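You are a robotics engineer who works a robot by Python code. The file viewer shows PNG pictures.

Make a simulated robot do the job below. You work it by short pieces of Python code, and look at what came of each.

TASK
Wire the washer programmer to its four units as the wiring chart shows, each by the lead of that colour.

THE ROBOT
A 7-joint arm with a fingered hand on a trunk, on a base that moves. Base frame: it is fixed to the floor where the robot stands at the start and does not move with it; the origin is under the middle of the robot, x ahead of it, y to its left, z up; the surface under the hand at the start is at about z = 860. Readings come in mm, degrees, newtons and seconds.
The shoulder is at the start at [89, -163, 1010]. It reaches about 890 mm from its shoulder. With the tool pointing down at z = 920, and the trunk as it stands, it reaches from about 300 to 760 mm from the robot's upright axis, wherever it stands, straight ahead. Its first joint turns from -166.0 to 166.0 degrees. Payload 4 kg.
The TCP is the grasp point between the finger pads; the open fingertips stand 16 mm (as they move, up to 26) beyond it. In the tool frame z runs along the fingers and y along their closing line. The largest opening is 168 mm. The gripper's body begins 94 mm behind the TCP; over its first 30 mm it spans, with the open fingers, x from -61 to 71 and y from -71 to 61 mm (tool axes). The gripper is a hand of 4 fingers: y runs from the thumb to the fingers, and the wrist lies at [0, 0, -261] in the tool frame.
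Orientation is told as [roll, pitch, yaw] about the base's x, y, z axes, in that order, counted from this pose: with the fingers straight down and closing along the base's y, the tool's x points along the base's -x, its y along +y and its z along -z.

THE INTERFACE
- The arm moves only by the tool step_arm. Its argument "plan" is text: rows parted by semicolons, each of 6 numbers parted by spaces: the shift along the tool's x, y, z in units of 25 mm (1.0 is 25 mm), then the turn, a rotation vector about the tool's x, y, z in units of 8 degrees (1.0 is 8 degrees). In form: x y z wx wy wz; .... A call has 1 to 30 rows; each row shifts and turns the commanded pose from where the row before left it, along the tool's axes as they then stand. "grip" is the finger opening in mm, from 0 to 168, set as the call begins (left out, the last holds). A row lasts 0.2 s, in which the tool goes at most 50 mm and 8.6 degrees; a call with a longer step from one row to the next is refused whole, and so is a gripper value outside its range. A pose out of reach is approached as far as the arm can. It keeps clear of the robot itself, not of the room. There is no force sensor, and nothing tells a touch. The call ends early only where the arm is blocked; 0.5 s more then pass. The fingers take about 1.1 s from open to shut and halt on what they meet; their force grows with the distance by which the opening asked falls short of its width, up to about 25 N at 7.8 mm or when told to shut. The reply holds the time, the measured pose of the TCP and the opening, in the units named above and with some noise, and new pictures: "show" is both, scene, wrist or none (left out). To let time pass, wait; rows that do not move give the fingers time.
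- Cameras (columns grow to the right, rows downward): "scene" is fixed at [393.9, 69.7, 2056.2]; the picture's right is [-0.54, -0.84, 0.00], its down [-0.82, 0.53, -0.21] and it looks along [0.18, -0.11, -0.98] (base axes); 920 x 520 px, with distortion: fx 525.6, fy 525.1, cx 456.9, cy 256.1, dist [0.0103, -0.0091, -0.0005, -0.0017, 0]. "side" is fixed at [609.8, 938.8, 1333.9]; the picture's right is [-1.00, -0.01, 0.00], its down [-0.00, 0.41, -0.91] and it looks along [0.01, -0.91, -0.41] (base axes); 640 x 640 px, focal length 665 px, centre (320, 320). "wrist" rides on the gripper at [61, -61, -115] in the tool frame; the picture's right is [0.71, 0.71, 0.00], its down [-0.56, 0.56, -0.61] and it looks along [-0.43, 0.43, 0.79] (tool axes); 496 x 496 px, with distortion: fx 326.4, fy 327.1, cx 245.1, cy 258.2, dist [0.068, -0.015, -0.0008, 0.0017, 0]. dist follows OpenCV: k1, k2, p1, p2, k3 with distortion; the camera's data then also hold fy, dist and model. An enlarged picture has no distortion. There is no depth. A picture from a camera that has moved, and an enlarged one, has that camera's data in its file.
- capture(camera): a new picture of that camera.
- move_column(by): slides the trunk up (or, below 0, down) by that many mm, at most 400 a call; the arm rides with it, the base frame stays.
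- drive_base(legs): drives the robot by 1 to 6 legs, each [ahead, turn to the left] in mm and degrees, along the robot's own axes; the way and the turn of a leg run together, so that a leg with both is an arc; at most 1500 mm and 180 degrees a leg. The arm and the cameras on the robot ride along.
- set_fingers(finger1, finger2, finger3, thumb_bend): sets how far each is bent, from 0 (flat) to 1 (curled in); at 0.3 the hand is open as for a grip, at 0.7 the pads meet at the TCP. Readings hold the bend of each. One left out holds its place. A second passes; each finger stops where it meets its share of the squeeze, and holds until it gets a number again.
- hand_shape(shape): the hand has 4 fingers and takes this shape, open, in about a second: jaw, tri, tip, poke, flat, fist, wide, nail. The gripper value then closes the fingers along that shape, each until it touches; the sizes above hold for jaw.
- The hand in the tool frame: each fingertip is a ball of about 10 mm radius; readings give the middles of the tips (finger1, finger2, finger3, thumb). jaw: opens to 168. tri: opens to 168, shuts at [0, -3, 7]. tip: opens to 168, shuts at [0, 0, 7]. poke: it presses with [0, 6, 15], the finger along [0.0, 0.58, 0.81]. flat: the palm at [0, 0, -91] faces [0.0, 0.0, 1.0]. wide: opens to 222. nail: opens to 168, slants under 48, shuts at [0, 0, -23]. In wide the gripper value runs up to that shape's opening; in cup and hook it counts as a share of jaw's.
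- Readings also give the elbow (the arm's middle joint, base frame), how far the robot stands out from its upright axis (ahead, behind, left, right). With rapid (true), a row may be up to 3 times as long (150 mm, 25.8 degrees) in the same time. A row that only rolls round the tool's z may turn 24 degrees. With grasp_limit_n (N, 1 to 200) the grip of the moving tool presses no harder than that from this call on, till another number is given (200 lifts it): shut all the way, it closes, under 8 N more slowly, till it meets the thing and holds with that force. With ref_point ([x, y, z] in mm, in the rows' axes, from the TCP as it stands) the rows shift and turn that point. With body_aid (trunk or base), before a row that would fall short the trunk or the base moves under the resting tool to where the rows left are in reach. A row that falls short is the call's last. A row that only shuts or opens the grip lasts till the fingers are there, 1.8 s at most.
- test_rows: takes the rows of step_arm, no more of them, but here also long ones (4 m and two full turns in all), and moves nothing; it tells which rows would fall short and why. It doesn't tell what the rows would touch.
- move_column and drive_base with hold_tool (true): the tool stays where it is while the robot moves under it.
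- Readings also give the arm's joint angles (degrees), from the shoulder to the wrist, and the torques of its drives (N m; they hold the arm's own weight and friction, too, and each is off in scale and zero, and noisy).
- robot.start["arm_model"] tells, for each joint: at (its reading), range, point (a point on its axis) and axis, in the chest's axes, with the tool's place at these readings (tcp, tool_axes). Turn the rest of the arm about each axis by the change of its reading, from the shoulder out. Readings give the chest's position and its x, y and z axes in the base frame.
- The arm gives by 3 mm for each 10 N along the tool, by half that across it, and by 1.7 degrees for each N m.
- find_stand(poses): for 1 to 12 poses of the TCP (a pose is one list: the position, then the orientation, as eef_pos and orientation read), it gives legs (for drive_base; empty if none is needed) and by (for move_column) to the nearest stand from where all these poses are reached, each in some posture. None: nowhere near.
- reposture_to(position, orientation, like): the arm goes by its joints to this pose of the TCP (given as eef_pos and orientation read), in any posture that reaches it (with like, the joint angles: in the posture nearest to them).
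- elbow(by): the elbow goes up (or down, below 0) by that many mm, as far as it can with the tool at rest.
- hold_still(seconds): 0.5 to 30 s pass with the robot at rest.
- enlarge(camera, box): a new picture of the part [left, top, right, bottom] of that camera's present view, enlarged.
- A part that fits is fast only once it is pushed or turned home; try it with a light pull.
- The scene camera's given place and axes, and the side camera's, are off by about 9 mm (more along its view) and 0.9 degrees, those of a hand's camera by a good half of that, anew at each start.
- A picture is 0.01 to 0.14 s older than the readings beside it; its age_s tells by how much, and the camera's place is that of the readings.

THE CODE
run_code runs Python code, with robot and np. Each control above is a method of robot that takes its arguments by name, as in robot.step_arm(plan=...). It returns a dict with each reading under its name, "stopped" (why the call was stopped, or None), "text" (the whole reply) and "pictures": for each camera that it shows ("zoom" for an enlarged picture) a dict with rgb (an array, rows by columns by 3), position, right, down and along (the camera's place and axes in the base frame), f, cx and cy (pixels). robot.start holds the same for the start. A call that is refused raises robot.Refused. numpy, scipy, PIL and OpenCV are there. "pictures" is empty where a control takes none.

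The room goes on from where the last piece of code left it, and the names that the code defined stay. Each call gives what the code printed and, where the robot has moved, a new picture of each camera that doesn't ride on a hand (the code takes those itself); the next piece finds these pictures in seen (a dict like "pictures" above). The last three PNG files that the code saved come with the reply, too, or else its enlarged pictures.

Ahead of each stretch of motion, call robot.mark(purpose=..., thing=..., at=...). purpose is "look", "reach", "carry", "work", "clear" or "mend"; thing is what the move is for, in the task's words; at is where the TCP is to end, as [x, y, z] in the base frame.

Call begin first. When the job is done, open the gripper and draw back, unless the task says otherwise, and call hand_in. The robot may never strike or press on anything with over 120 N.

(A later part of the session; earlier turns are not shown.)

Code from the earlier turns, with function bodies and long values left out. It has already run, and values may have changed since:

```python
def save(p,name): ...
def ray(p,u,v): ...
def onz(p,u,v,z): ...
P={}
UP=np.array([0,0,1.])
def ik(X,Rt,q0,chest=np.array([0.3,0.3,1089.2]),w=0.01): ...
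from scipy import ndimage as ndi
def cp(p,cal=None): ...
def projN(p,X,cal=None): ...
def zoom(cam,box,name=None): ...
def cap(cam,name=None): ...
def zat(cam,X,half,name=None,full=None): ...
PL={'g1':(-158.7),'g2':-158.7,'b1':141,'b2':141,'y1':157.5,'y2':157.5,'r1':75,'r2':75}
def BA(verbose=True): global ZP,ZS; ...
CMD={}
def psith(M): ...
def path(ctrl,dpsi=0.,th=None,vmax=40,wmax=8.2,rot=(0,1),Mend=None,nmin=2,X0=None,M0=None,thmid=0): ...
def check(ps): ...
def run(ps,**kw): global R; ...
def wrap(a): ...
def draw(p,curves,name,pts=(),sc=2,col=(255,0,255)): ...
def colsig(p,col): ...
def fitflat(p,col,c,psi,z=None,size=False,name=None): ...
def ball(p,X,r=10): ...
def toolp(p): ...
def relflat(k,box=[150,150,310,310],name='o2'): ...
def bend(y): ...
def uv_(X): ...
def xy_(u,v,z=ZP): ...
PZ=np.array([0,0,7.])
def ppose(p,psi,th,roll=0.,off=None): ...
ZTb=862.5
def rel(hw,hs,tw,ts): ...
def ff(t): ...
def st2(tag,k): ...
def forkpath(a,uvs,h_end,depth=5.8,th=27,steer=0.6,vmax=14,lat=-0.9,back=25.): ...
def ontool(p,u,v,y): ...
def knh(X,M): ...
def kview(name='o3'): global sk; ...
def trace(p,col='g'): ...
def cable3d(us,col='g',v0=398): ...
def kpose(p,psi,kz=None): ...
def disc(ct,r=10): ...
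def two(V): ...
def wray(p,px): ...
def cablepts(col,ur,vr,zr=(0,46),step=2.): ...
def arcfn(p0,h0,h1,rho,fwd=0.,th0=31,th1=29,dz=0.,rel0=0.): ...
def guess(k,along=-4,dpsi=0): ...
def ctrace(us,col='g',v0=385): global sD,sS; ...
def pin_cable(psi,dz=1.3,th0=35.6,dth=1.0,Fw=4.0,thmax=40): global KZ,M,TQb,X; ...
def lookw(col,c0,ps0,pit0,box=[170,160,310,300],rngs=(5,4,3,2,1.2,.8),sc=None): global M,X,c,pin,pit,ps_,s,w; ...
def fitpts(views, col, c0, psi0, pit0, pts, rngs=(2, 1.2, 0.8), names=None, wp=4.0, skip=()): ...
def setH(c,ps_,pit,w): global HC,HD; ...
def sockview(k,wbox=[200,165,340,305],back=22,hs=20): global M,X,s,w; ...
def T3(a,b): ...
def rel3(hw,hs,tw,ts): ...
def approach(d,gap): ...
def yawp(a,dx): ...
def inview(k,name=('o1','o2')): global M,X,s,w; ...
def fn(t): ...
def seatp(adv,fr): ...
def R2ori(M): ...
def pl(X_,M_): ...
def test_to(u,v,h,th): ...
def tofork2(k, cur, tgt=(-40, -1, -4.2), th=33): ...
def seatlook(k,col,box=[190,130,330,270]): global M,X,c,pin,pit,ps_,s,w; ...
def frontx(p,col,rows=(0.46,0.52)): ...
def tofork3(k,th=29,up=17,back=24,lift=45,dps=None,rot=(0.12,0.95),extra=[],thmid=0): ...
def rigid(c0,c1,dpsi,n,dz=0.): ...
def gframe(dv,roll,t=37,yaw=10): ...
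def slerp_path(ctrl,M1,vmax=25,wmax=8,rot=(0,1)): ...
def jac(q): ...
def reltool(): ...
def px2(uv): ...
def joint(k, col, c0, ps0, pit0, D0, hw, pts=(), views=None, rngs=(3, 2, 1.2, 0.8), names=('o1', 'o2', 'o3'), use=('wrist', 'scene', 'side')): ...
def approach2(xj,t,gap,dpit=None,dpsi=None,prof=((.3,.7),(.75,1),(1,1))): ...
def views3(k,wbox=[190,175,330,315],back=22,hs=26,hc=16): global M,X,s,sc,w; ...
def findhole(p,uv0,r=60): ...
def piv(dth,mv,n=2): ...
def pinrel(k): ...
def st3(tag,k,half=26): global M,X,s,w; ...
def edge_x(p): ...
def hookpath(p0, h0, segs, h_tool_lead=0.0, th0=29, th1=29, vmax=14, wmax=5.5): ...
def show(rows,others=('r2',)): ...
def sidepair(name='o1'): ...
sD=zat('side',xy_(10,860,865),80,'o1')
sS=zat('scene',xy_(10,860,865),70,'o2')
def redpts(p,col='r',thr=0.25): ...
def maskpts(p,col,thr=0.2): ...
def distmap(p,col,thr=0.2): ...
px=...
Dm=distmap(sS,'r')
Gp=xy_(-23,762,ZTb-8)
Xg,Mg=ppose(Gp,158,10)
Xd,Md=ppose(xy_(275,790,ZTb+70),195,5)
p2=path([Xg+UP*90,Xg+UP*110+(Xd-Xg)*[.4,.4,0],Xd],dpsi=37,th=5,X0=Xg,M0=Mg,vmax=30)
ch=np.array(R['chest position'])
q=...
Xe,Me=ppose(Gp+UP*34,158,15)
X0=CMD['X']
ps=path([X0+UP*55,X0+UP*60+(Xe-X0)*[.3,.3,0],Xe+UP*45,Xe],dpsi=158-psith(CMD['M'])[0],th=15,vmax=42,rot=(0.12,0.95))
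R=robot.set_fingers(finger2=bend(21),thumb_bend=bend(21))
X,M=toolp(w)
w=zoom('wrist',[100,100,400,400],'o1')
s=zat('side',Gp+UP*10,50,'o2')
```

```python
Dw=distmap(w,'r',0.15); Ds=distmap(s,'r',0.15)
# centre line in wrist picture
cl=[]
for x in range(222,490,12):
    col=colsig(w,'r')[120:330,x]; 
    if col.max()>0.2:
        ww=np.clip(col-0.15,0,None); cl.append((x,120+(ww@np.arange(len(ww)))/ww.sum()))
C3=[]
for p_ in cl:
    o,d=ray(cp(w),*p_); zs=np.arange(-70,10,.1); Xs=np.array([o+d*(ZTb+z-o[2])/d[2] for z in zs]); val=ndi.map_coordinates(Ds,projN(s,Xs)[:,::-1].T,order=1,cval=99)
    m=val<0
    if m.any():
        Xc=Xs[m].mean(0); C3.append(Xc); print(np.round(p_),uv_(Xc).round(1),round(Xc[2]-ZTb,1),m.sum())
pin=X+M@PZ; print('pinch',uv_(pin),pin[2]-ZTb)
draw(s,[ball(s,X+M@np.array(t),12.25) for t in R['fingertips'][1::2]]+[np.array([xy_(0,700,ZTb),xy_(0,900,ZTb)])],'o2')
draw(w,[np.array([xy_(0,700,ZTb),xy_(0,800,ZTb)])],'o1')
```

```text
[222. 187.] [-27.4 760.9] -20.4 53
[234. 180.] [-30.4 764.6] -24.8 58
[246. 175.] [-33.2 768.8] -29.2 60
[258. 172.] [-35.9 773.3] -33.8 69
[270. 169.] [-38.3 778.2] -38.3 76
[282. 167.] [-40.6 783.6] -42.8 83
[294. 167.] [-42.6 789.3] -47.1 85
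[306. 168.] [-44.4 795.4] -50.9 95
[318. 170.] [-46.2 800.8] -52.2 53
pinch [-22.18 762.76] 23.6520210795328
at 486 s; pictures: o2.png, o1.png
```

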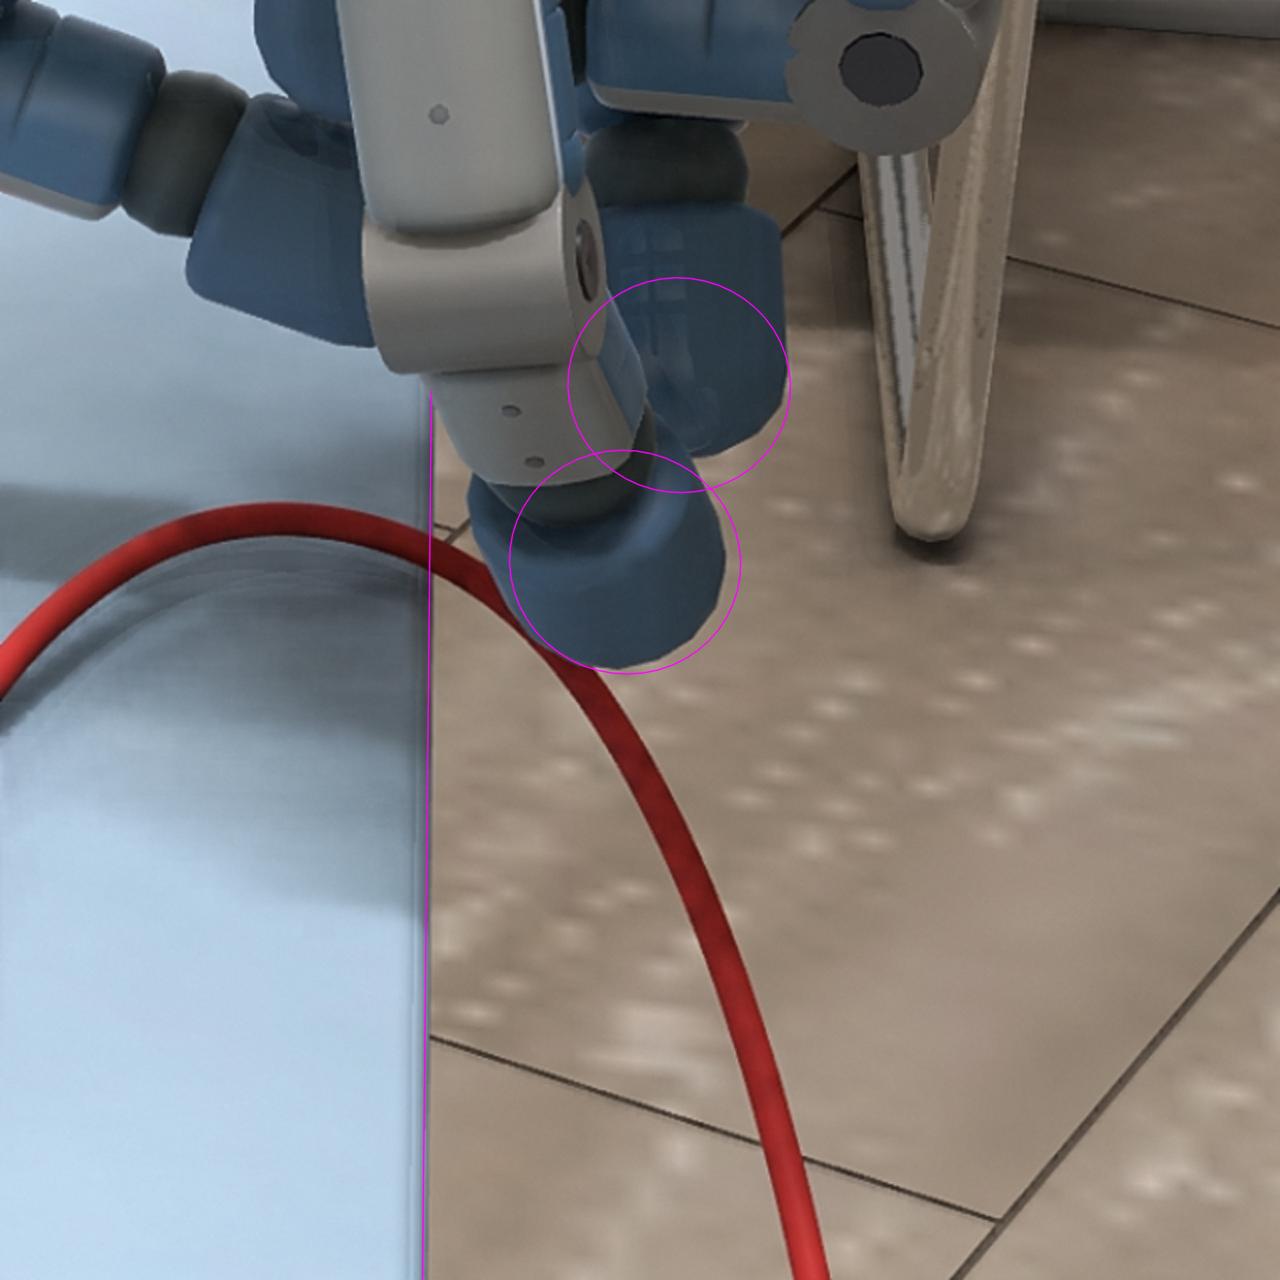

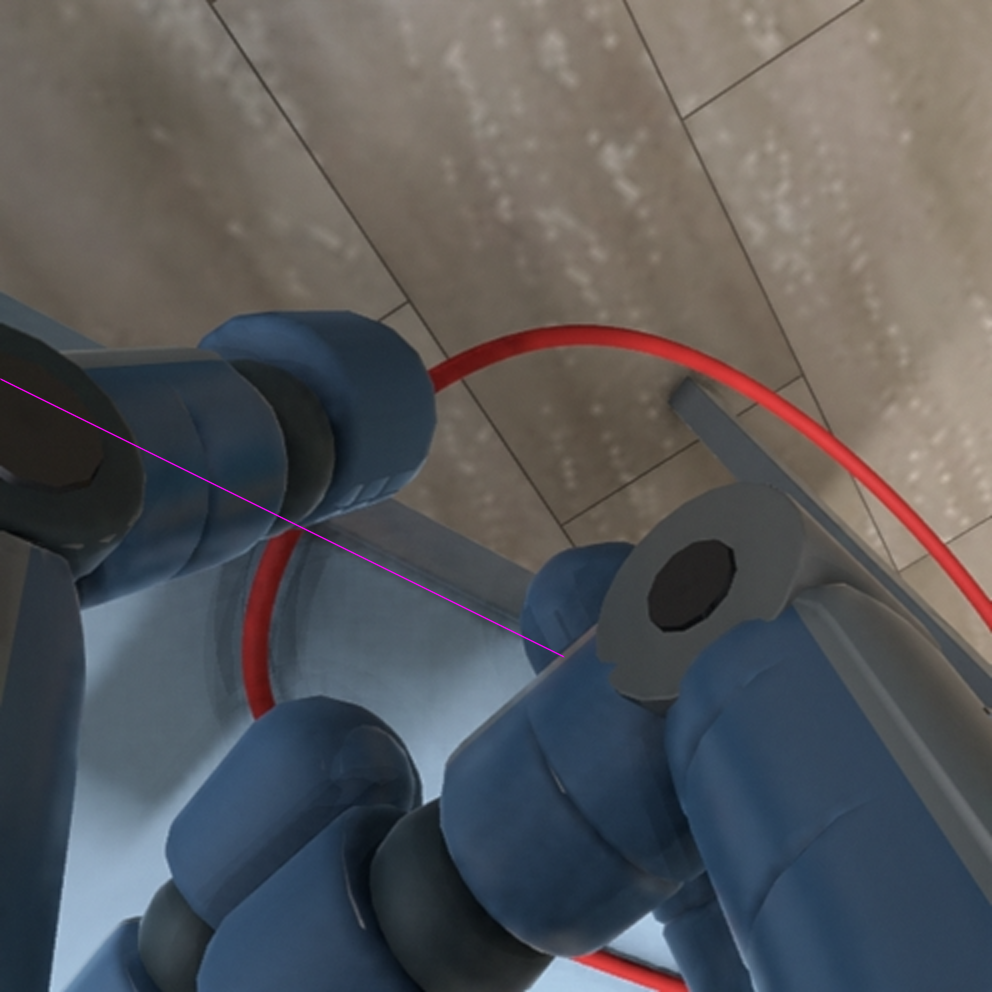

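```python
OFF=CMD['X']-X
Gp=xy_(-19.5,752.8,ZTb-12.5); pc=CMD['X']+CMD['M']@PZ-OFF
rows=[ppose(pc+(Gp-pc)*[a_,a_,b_],158+6*a_,15-11*a_) for a_,b_ in [(.35,.12),(.8,.35),(1,.62),(1,.87),(1,1)]]
print(check(rows))
```

```text
every row is in reach
fingertips at the last pose, as now bent (base frame): [[392.0, 71.0, 908.0], [372.0, 100.0, 850.0], [391.0, 72.0, 880.0], [360.0, 58.0, 850.0]]
at 486 s; pictures: scene, side
```

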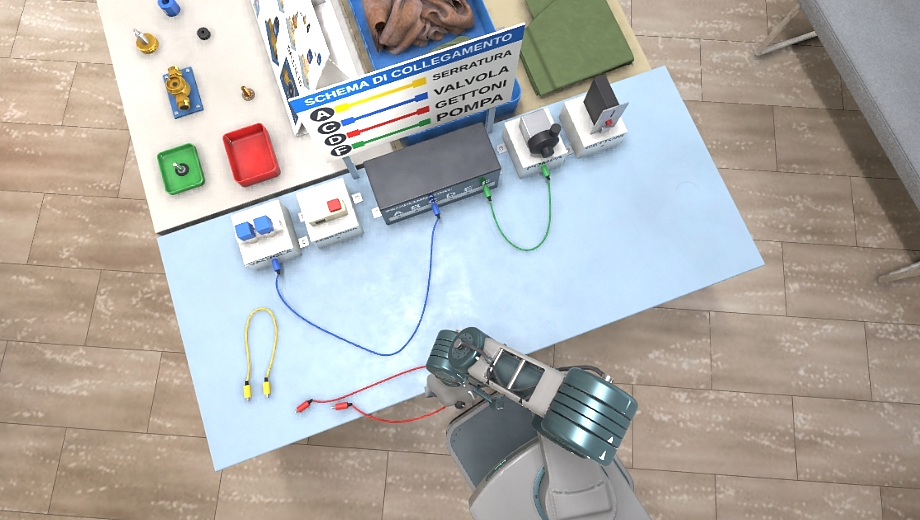

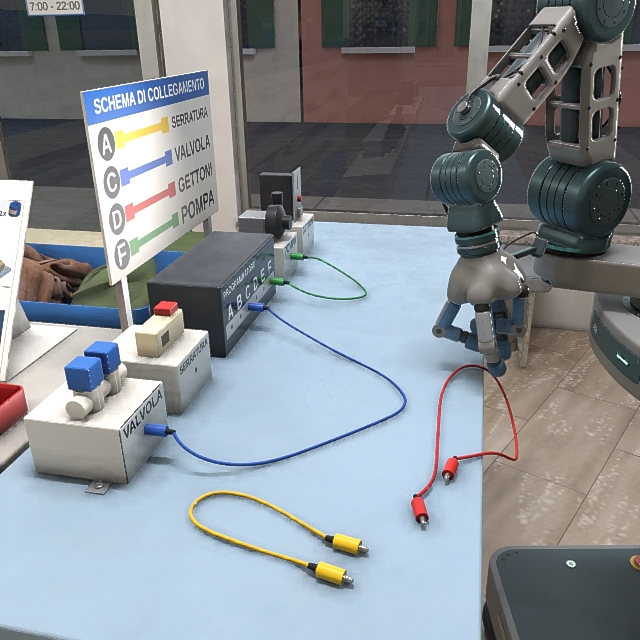

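```python
TQb=np.array(R['joint torques'])
run(rows)
def cablecheck():
    global w,s,X,M,pin
    w=zoom('wrist',[170,150,330,310]); X,M=toolp(w); pin=X+M@PZ; s=zat('side',pin,36)
    draw(s,[ball(s,X+M@np.array(t),10) for t in R['fingertips'][1::2]],'o2',pts=[pin]); draw(w,[np.array([X+M@np.array(t) for t in R['fingertips'][1::2]])],'o1',pts=[pin])
    print('pinch',uv_(pin),pin[2]-ZTb,R['fingertips'][1::2])
cablecheck()
```

```text
t 487.4 pos [364.9, 79.6, 857.2] err [-2.83, -0.72, -1.57] [0.05, 0.19, 0.5] q [27.9, -69.8, 2.7, 147.8, -4.1, 31.5, -30.5] stopped None
pinch [-18.76 754.46] -10.373841247142877 [[0.5, 22.3, 7.5], [0.0, -22.2, 6.8]]
at 487 s; pictures: scene, side, o2.png, o1.png
```

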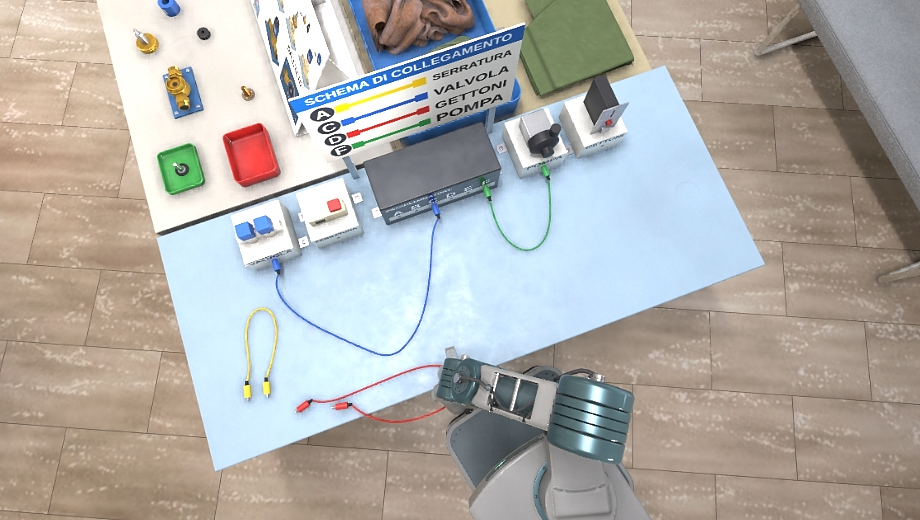

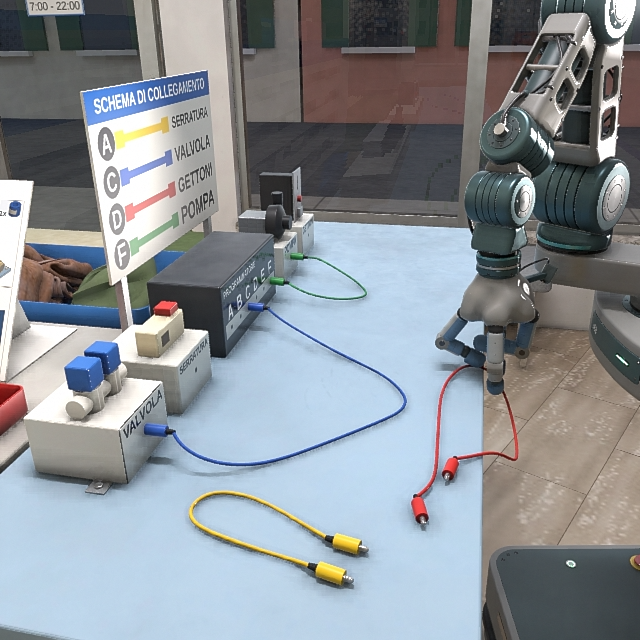

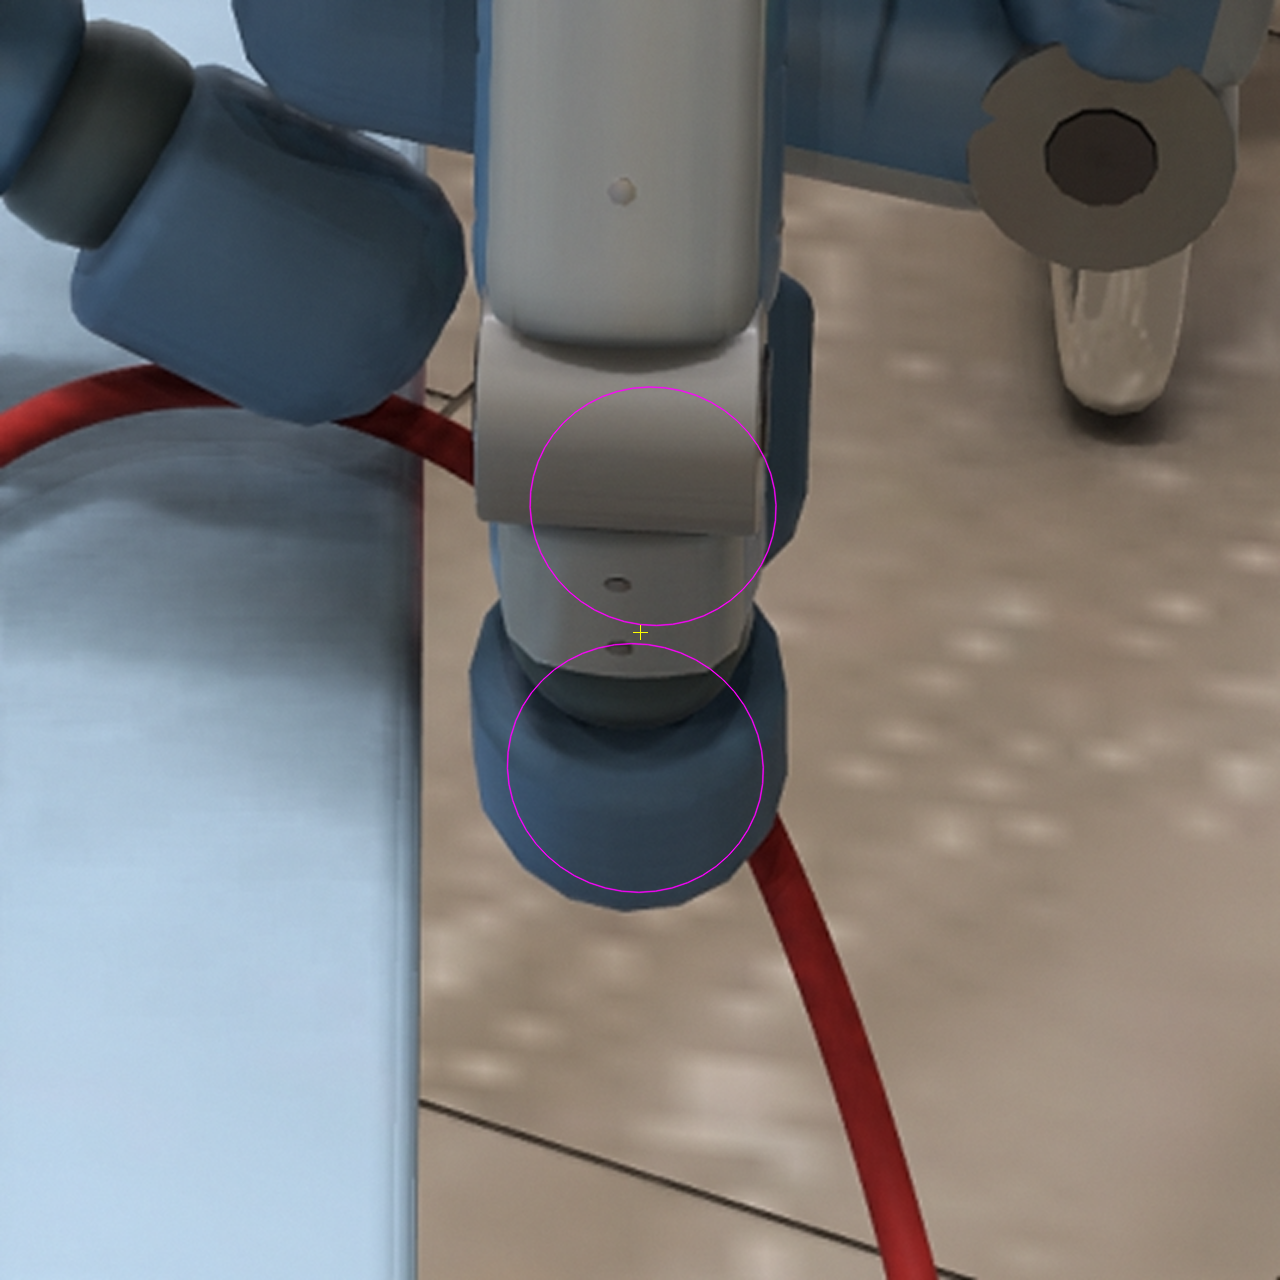

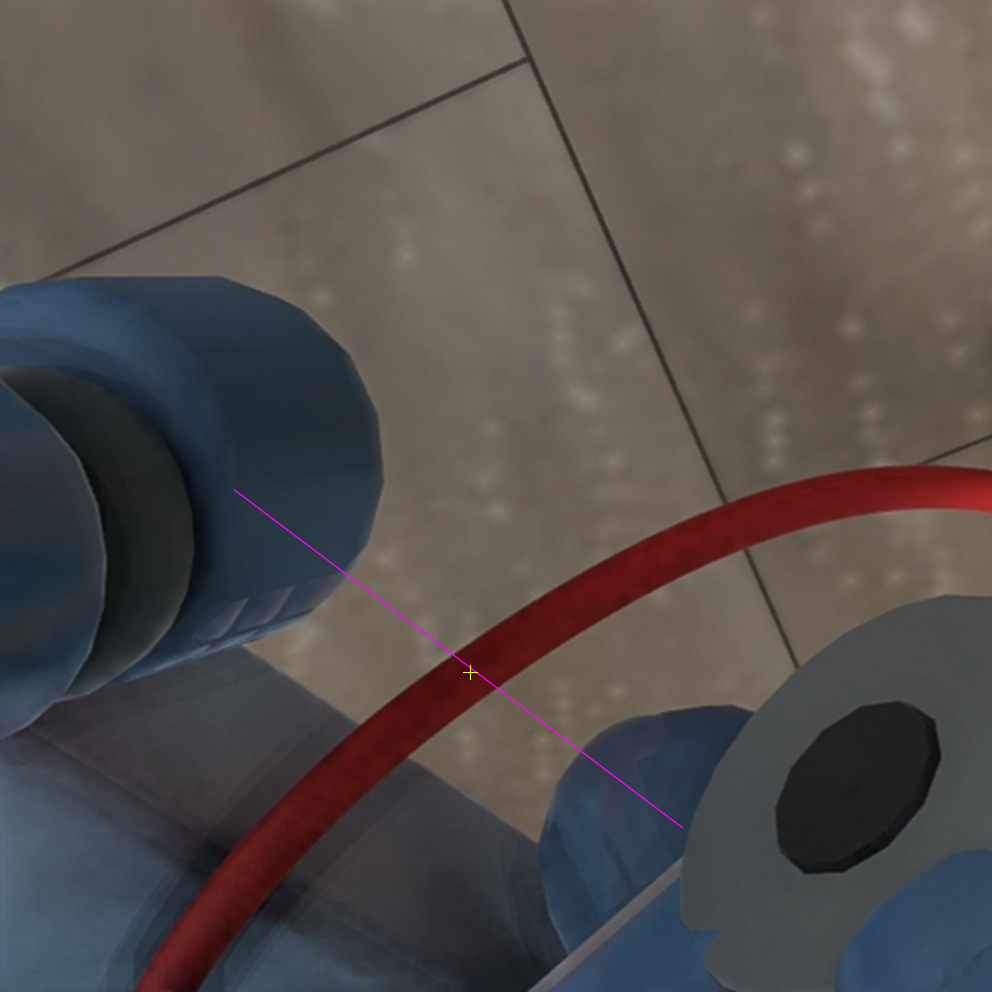

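```python
R=robot.set_fingers(finger2=0.72,thumb_bend=0.712); cablecheck()
```

```text
pinch [-18.86 754.2 ] -10.228080907072808 [[-0.3, 12.0, 6.5], [0.6, -9.2, 6.0]]
at 489 s; pictures: scene, side, o2.png, o1.png
```

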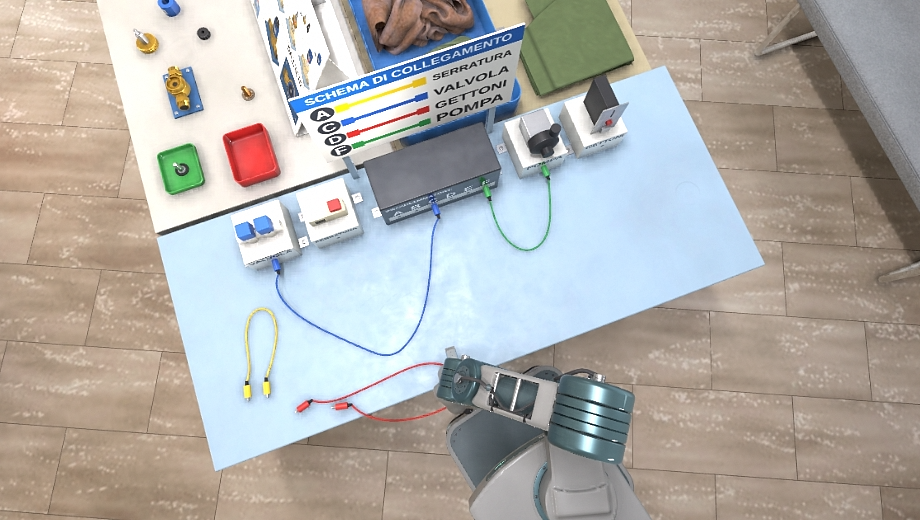

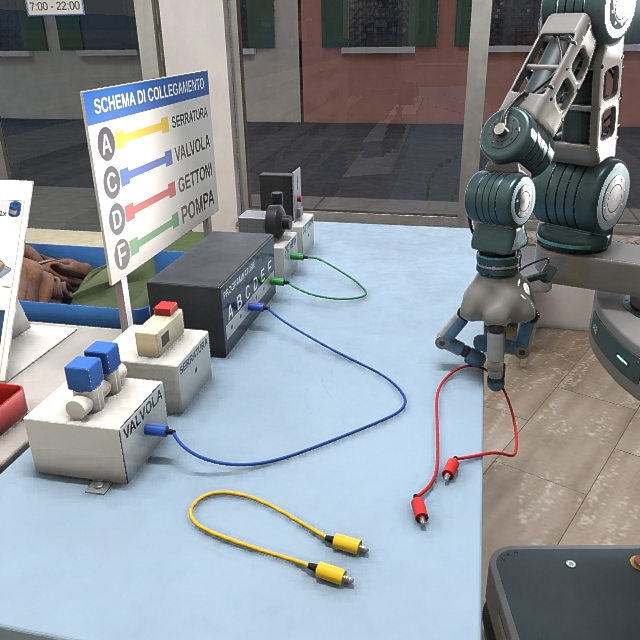

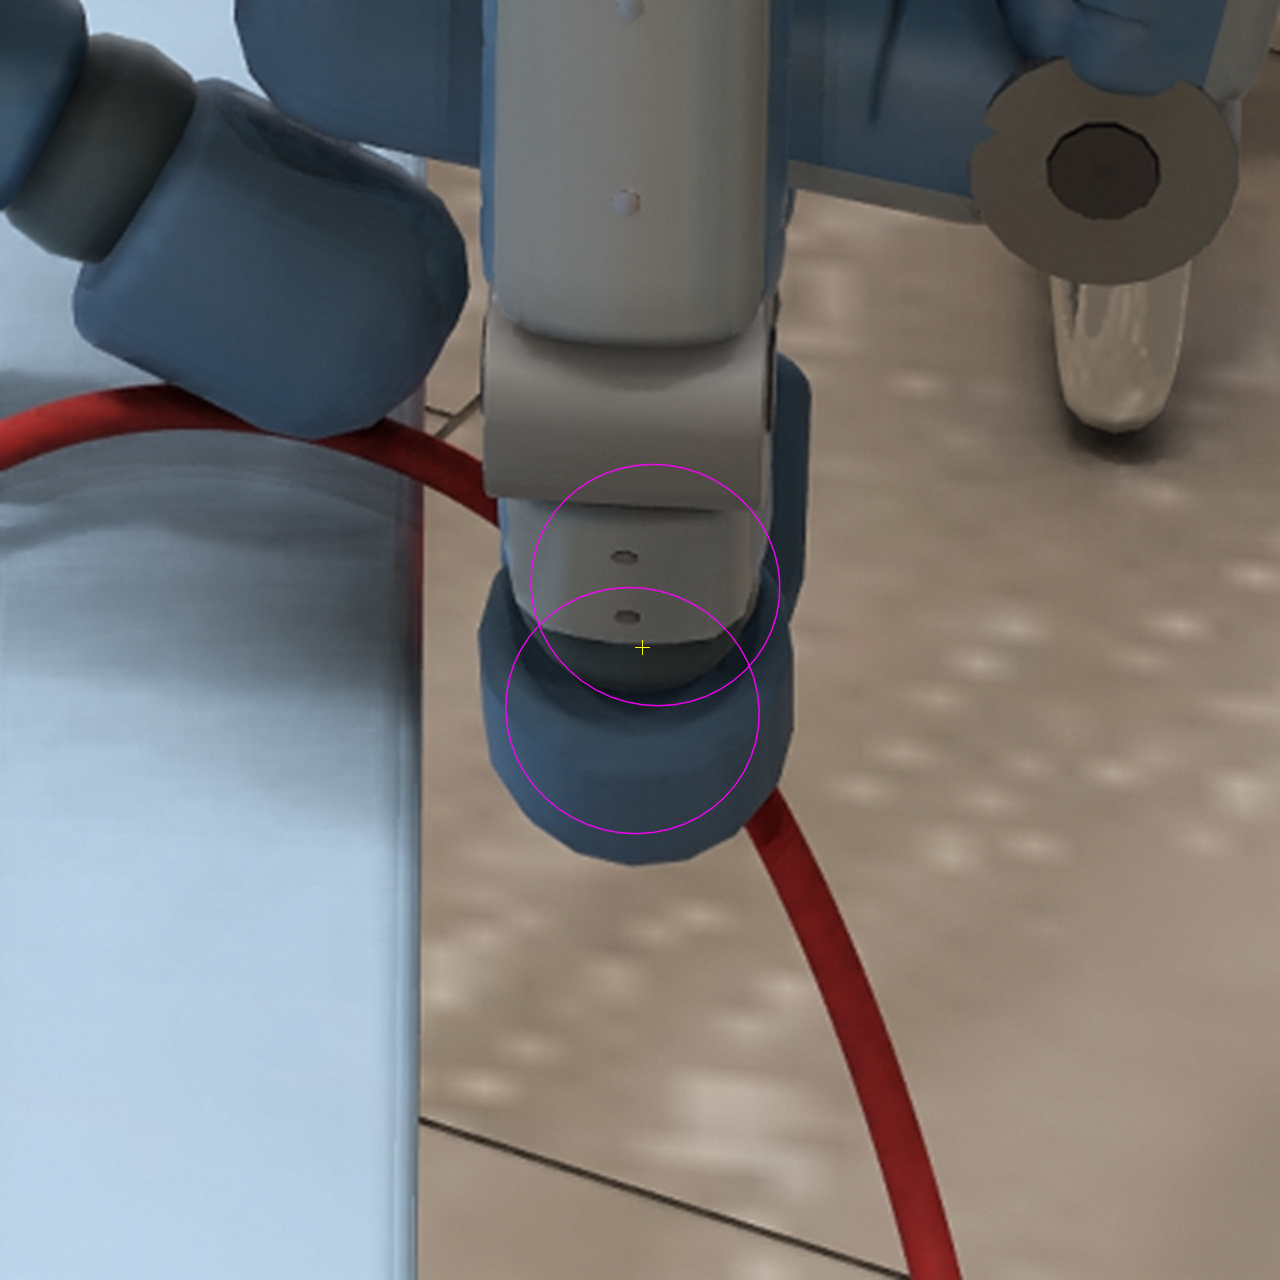

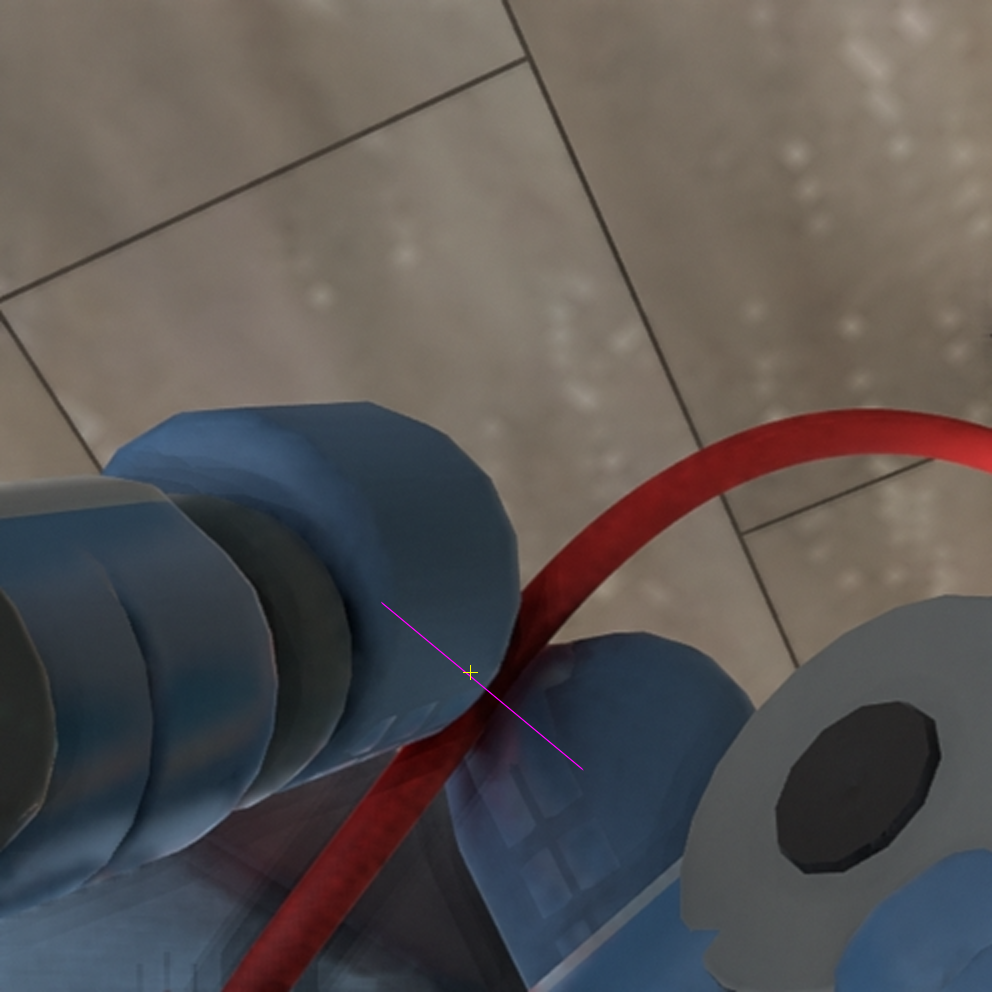

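```python
Xd,Md=ppose(xy_(270,785,ZTb+75),197,15); X0=CMD['X']
p2=path([X0+UP*80,xy_(40,740,ZTb+125),xy_(150,760,ZTb+125),Xd],dpsi=197-psith(CMD['M'])[0],th=15,vmax=24,rot=(0.1,0.9))
print(len(p2),check(p2).split('\n')[0]); print([(uv_(X_).round(0).tolist(),round(X_[2]-ZTb)) for X_,M_ in p2])
robot.mark(purpose='mend',thing='lay the red lead back on the table',at=[float(v) for v in Xd])
run(p2[:9]); a_=zat('side',xy_(60,900,880),130,'o1')
```

```text
17 every row is in reach
[([-18.0, 756.0], 8), ([-14.0, 755.0], 30), ([-6.0, 754.0], 50), ([7.0, 752.0], 69), ([24.0, 752.0], 84), ([43.0, 752.0], 95), ([65.0, 753.0], 102), ([87.0, 755.0], 107), ([109.0, 757.0], 110), ([131.0, 761.0], 110), ([153.0, 764.0], 109), ([175.0, 768.0], 107), ([197.0, 772.0], 103), ([219.0, 777.0], 99), ([240.0, 782.0], 93), ([261.0, 786.0], 87), ([272.0, 789.0], 84)]
t 491.0 pos [491.1, 53.4, 972.0] err [-1.65, -1.1, -0.35] [0.39, 0.05, 0.54] q [36.9, -59.8, 14.7, 104.2, -11.2, 71.5, -63.2] stopped None
at 491 s; pictures: scene, side, o1.png
```

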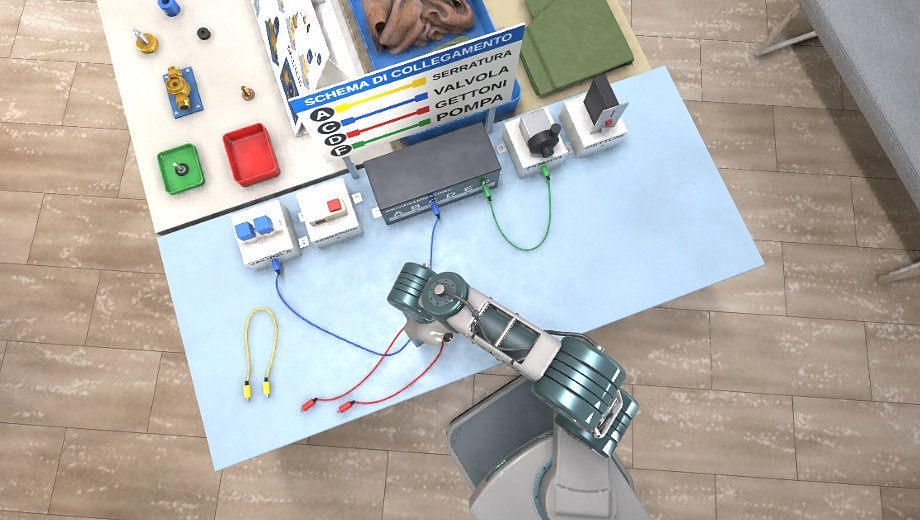

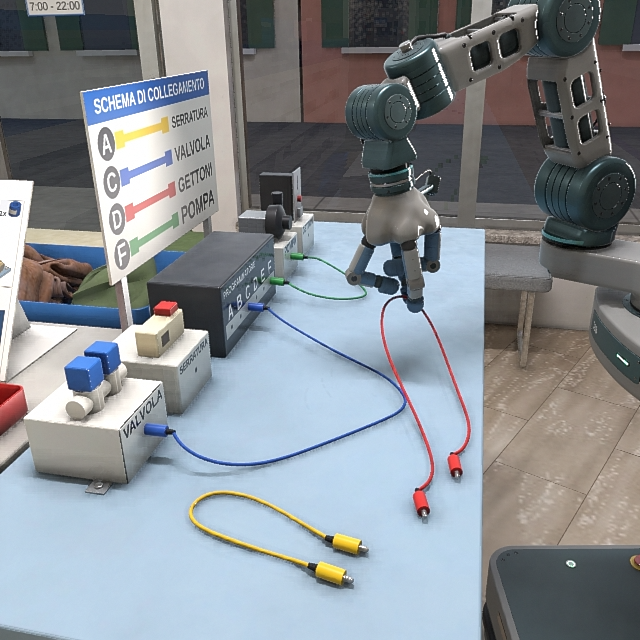

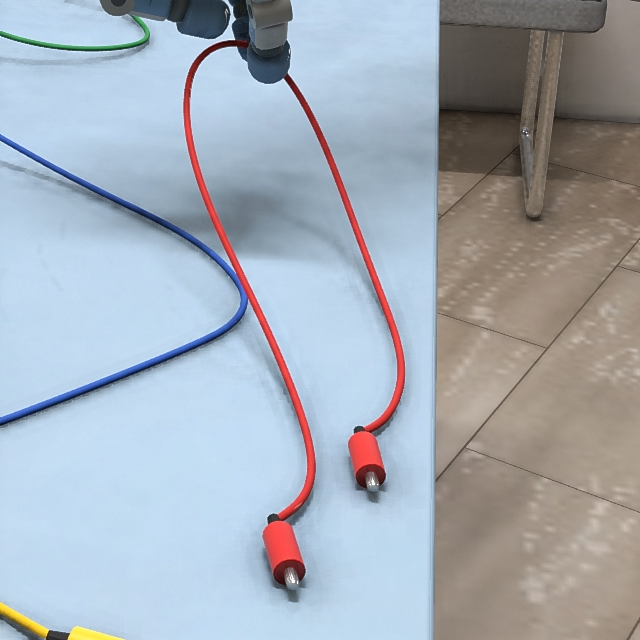

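```python
run(p2[9:]); a_=zat('side',xy_(120,920,880),130,'o1'); zat('scene',xy_(130,930,880),70,'o2');
```

```text
t 493.2 pos [656.1, 48.8, 945.9] err [-2.53, -1.21, -0.15] [0.21, -0.35, -0.03] q [28.4, -45.6, 53.4, 49.0, 5.6, 92.2, -95.4] stopped None
at 493 s; pictures: scene, side, o1.png, o2.png
```

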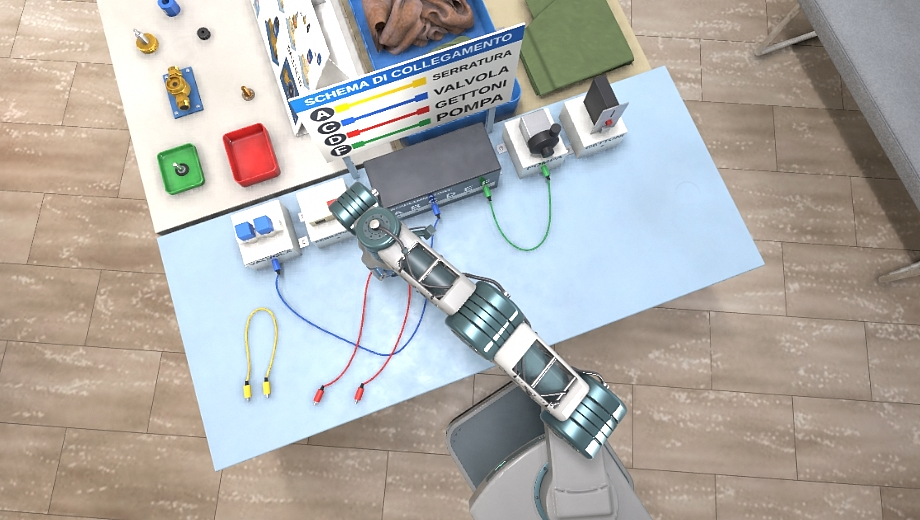

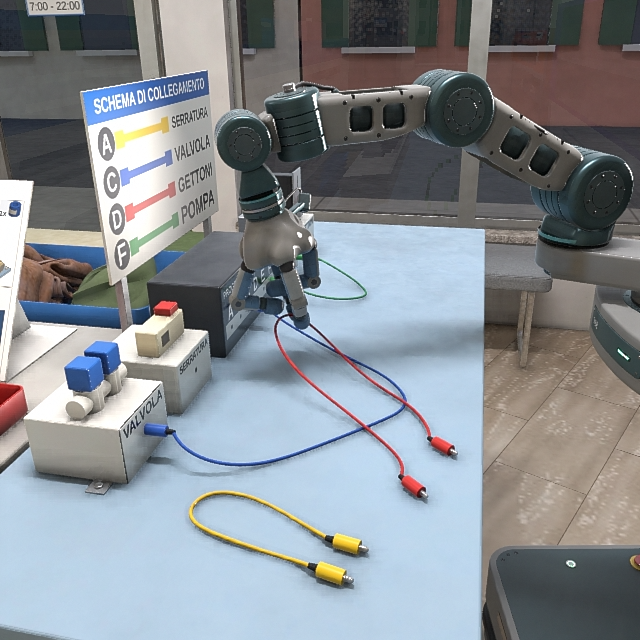

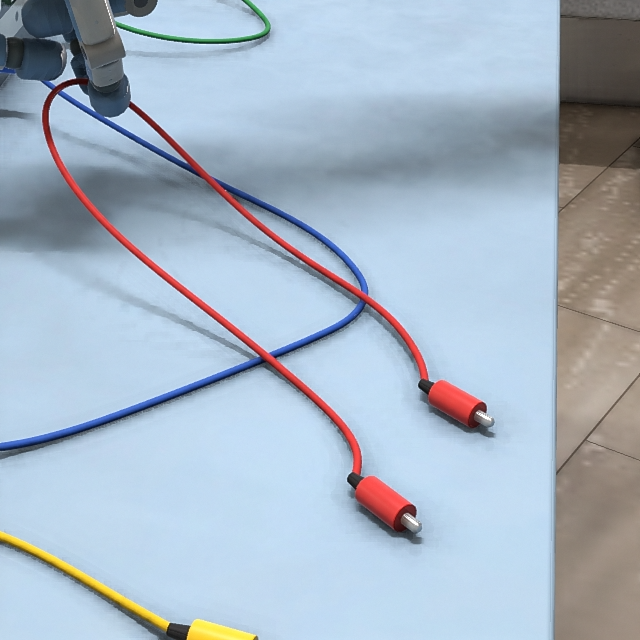

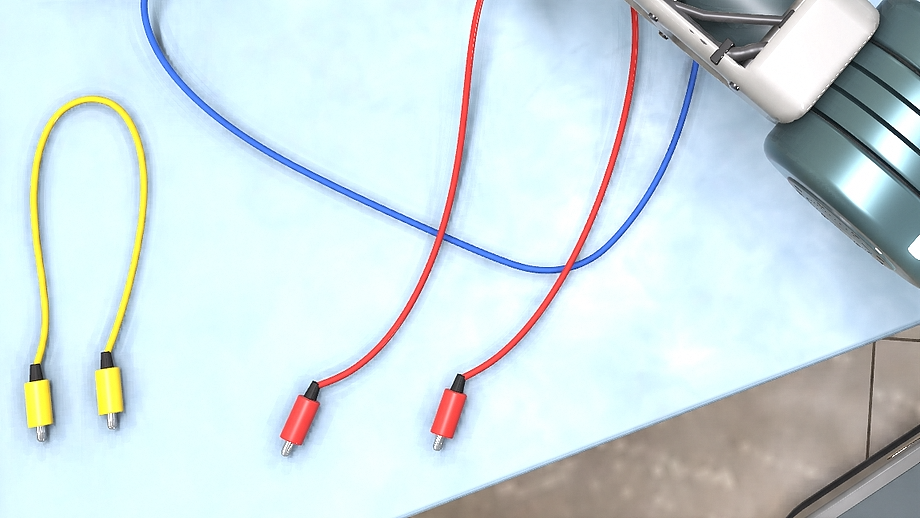

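```python
OFF=CMD['X']-toolp(cap('wrist'))[0]
pc=CMD['X']+CMD['M']@PZ-OFF; Ge=xy_(288,800,ZTb+20)
rows=[ppose(pc+(Ge-pc)*[a_,a_,b_],197,15) for a_,b_ in [(.3,.15),(.7,.5),(.95,.85),(1,1)]]; print(check(rows).split('\n')[0])
run(rows); R=robot.set_fingers(finger2=bend(20),thumb_bend=bend(20))
sS=zat('scene',xy_(80,990,870),32); 
for k,px_ in (('r1',(300,420)),('r2',(448,414))):
    pass
zs=zat('side',xy_(250,800,880),60,'o1'); save(sS,'o2.png'); zoom('wrist',[100,100,400,400],'o3');
```

```text
every row is in reach
t 494.7 pos [676.5, 59.4, 888.2] err [-1.99, -0.24, -0.77] [0.27, -0.23, 0.35] q [28.6, -44.1, 66.9, 35.9, -10.1, 91.9, -81.7] stopped None
at 496 s; pictures: scene, side, o1.png, o2.png, o3.png
```

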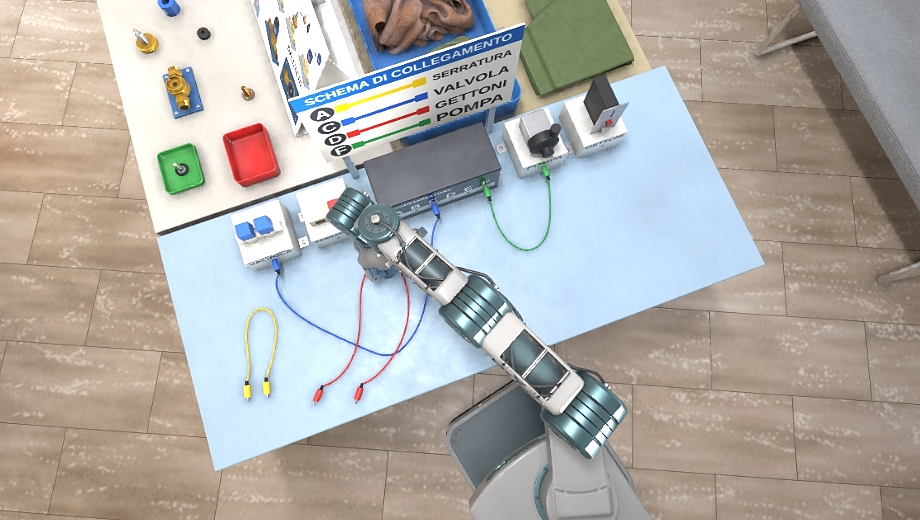

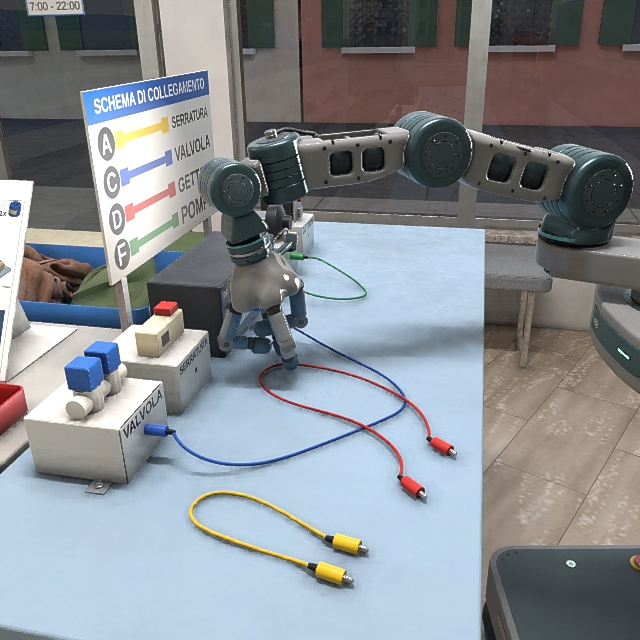

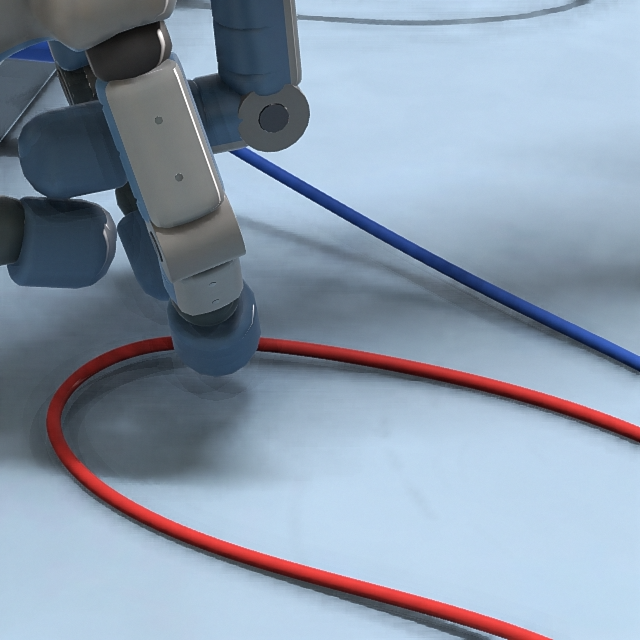

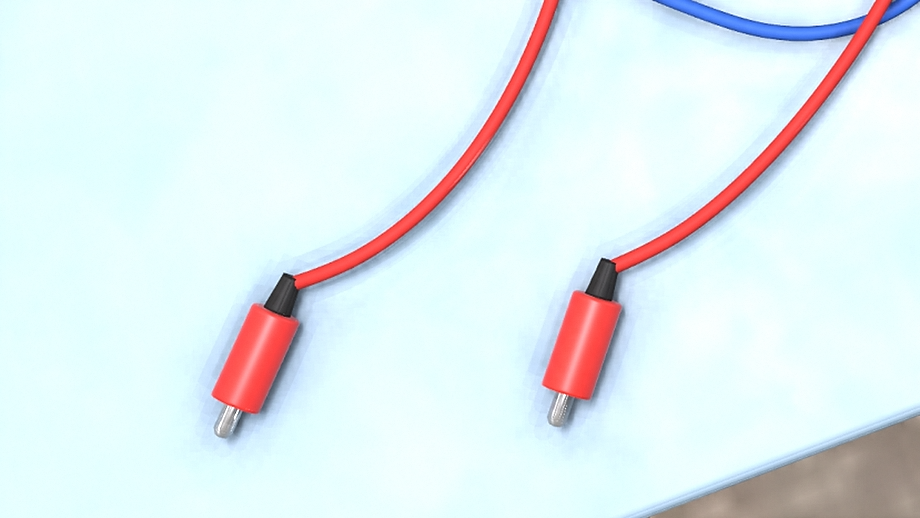

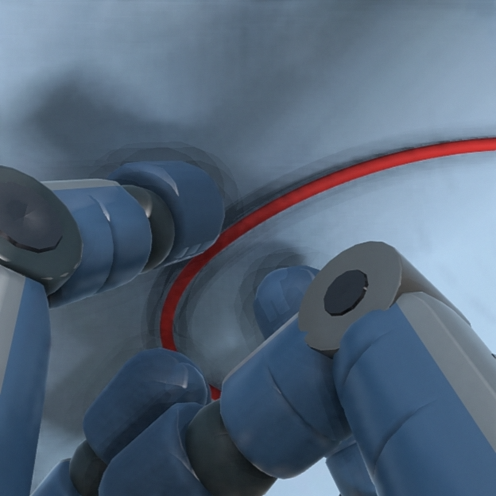

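```python
for k,(p1,p2_) in {'r1':((275,312),(235,405)),'r2':((598,297),(566,393))}.items():
    A_=onz(cp(sS),*p1,ZP); B_=onz(cp(sS),*p2_,ZP); h=np.degrees(np.arctan2(*(B_-A_)[1::-1])); f_=fitflat(sS,'r',(A_+B_)/2,h); P[k]=f_[0]; PL[k]=f_[1]; print(k,f_,uv_(P[k]))
ps=tofork3('r1',dps=PL['r1']-psith(CMD['M'])[0],th=26,lift=50); print(len(ps),check(ps))
```

```text
r1 (array([522.19, 346.75, 869.27]), np.float64(124.97290430029004), array([ 6.75, 25.6 ]), 90, 0.14920509178780164) [  74.53 1049.13]
r2 (array([478.  , 271.04, 869.27]), np.float64(130.09291056230205), array([ 6.75, 25.6 ]), 90, 0.12079445112928258) [ 47.71 965.67]
37 would fall short: row 14, 15, 16, 17, 18, 19, 20, 21, 22, 23, 24, 25, 26, 27, 28, 29, 30 (row 14: joint 4, 5 at its end (1 is at the shoulder); short by 6.0 mm and 5.0 degrees; another posture of the arm reaches the last pose; with body_aid the robot looks for a place from which the rows are in reach)
fingertips at the last pose, as now bent (base frame): [[561.0, 289.0, 929.0], [549.0, 339.0, 886.0], [553.0, 299.0, 903.0], [517.0, 316.0, 886.0]]
at 496 s; pictures: scene, side
```

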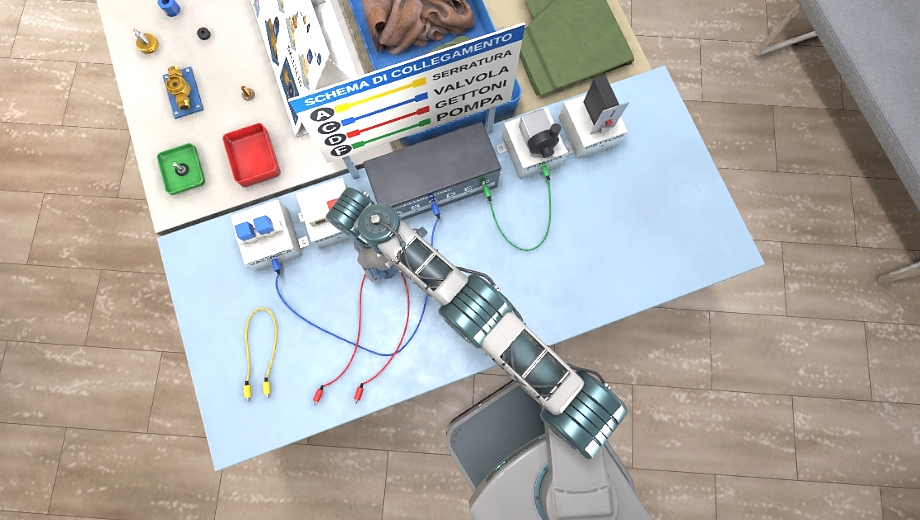

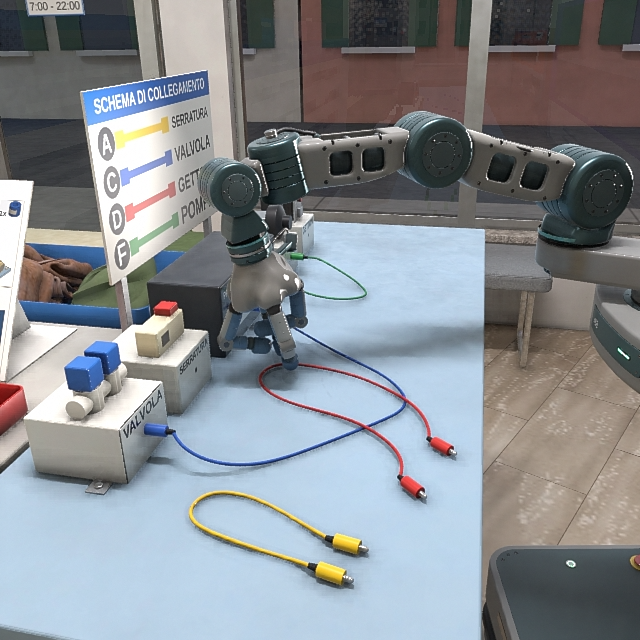

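```python
ps=tofork3('r1',dps=wrap(PL['r1']-psith(CMD['M'])[0]),th=26,lift=50,rot=(0.05,0.9)); t=check(ps); print(len(ps),t)
if t.startswith('every'):
    robot.mark(purpose='reach',thing='red lead, first plug',at=[float(v) for v in ps[-1][0]])
    run(ps); R=robot.set_fingers(finger2=bend(11.0),thumb_bend=bend(11.3))
    a,d=relflat('r1'); print(R['fingertips']); OFF=CMD['X']-toolp(cap('wrist'))[0]; print(OFF)
```

```text
11 every row is in reach
fingertips at the last pose, as now bent (base frame): [[560.0, 289.0, 929.0], [548.0, 339.0, 886.0], [553.0, 299.0, 903.0], [517.0, 316.0, 886.0]]
t 498.5 pos [533.9, 325.5, 891.2] err [-3.64, -0.73, -1.07] [0.22, 0.04, 0.08] q [-29.2, 14.3, 35.6, 97.0, -39.9, 49.7, 10.2] stopped None
r1 [523.2  347.34 869.27] 124.8 (90, 0.1351410415463955) pinch rel: along -24.3 left 3.1 up 16.5 psi tool 125.1 tcp [536.3  323.14 892.05]
[[-24.2, 0.0, -52.8], [-0.3, 13.2, 6.9], [-24.1, -0.3, -24.7], [-0.9, -11.4, 7.4]]
[1.24 3.09 0.22]
at 499 s; pictures: scene, side, o2.png
```

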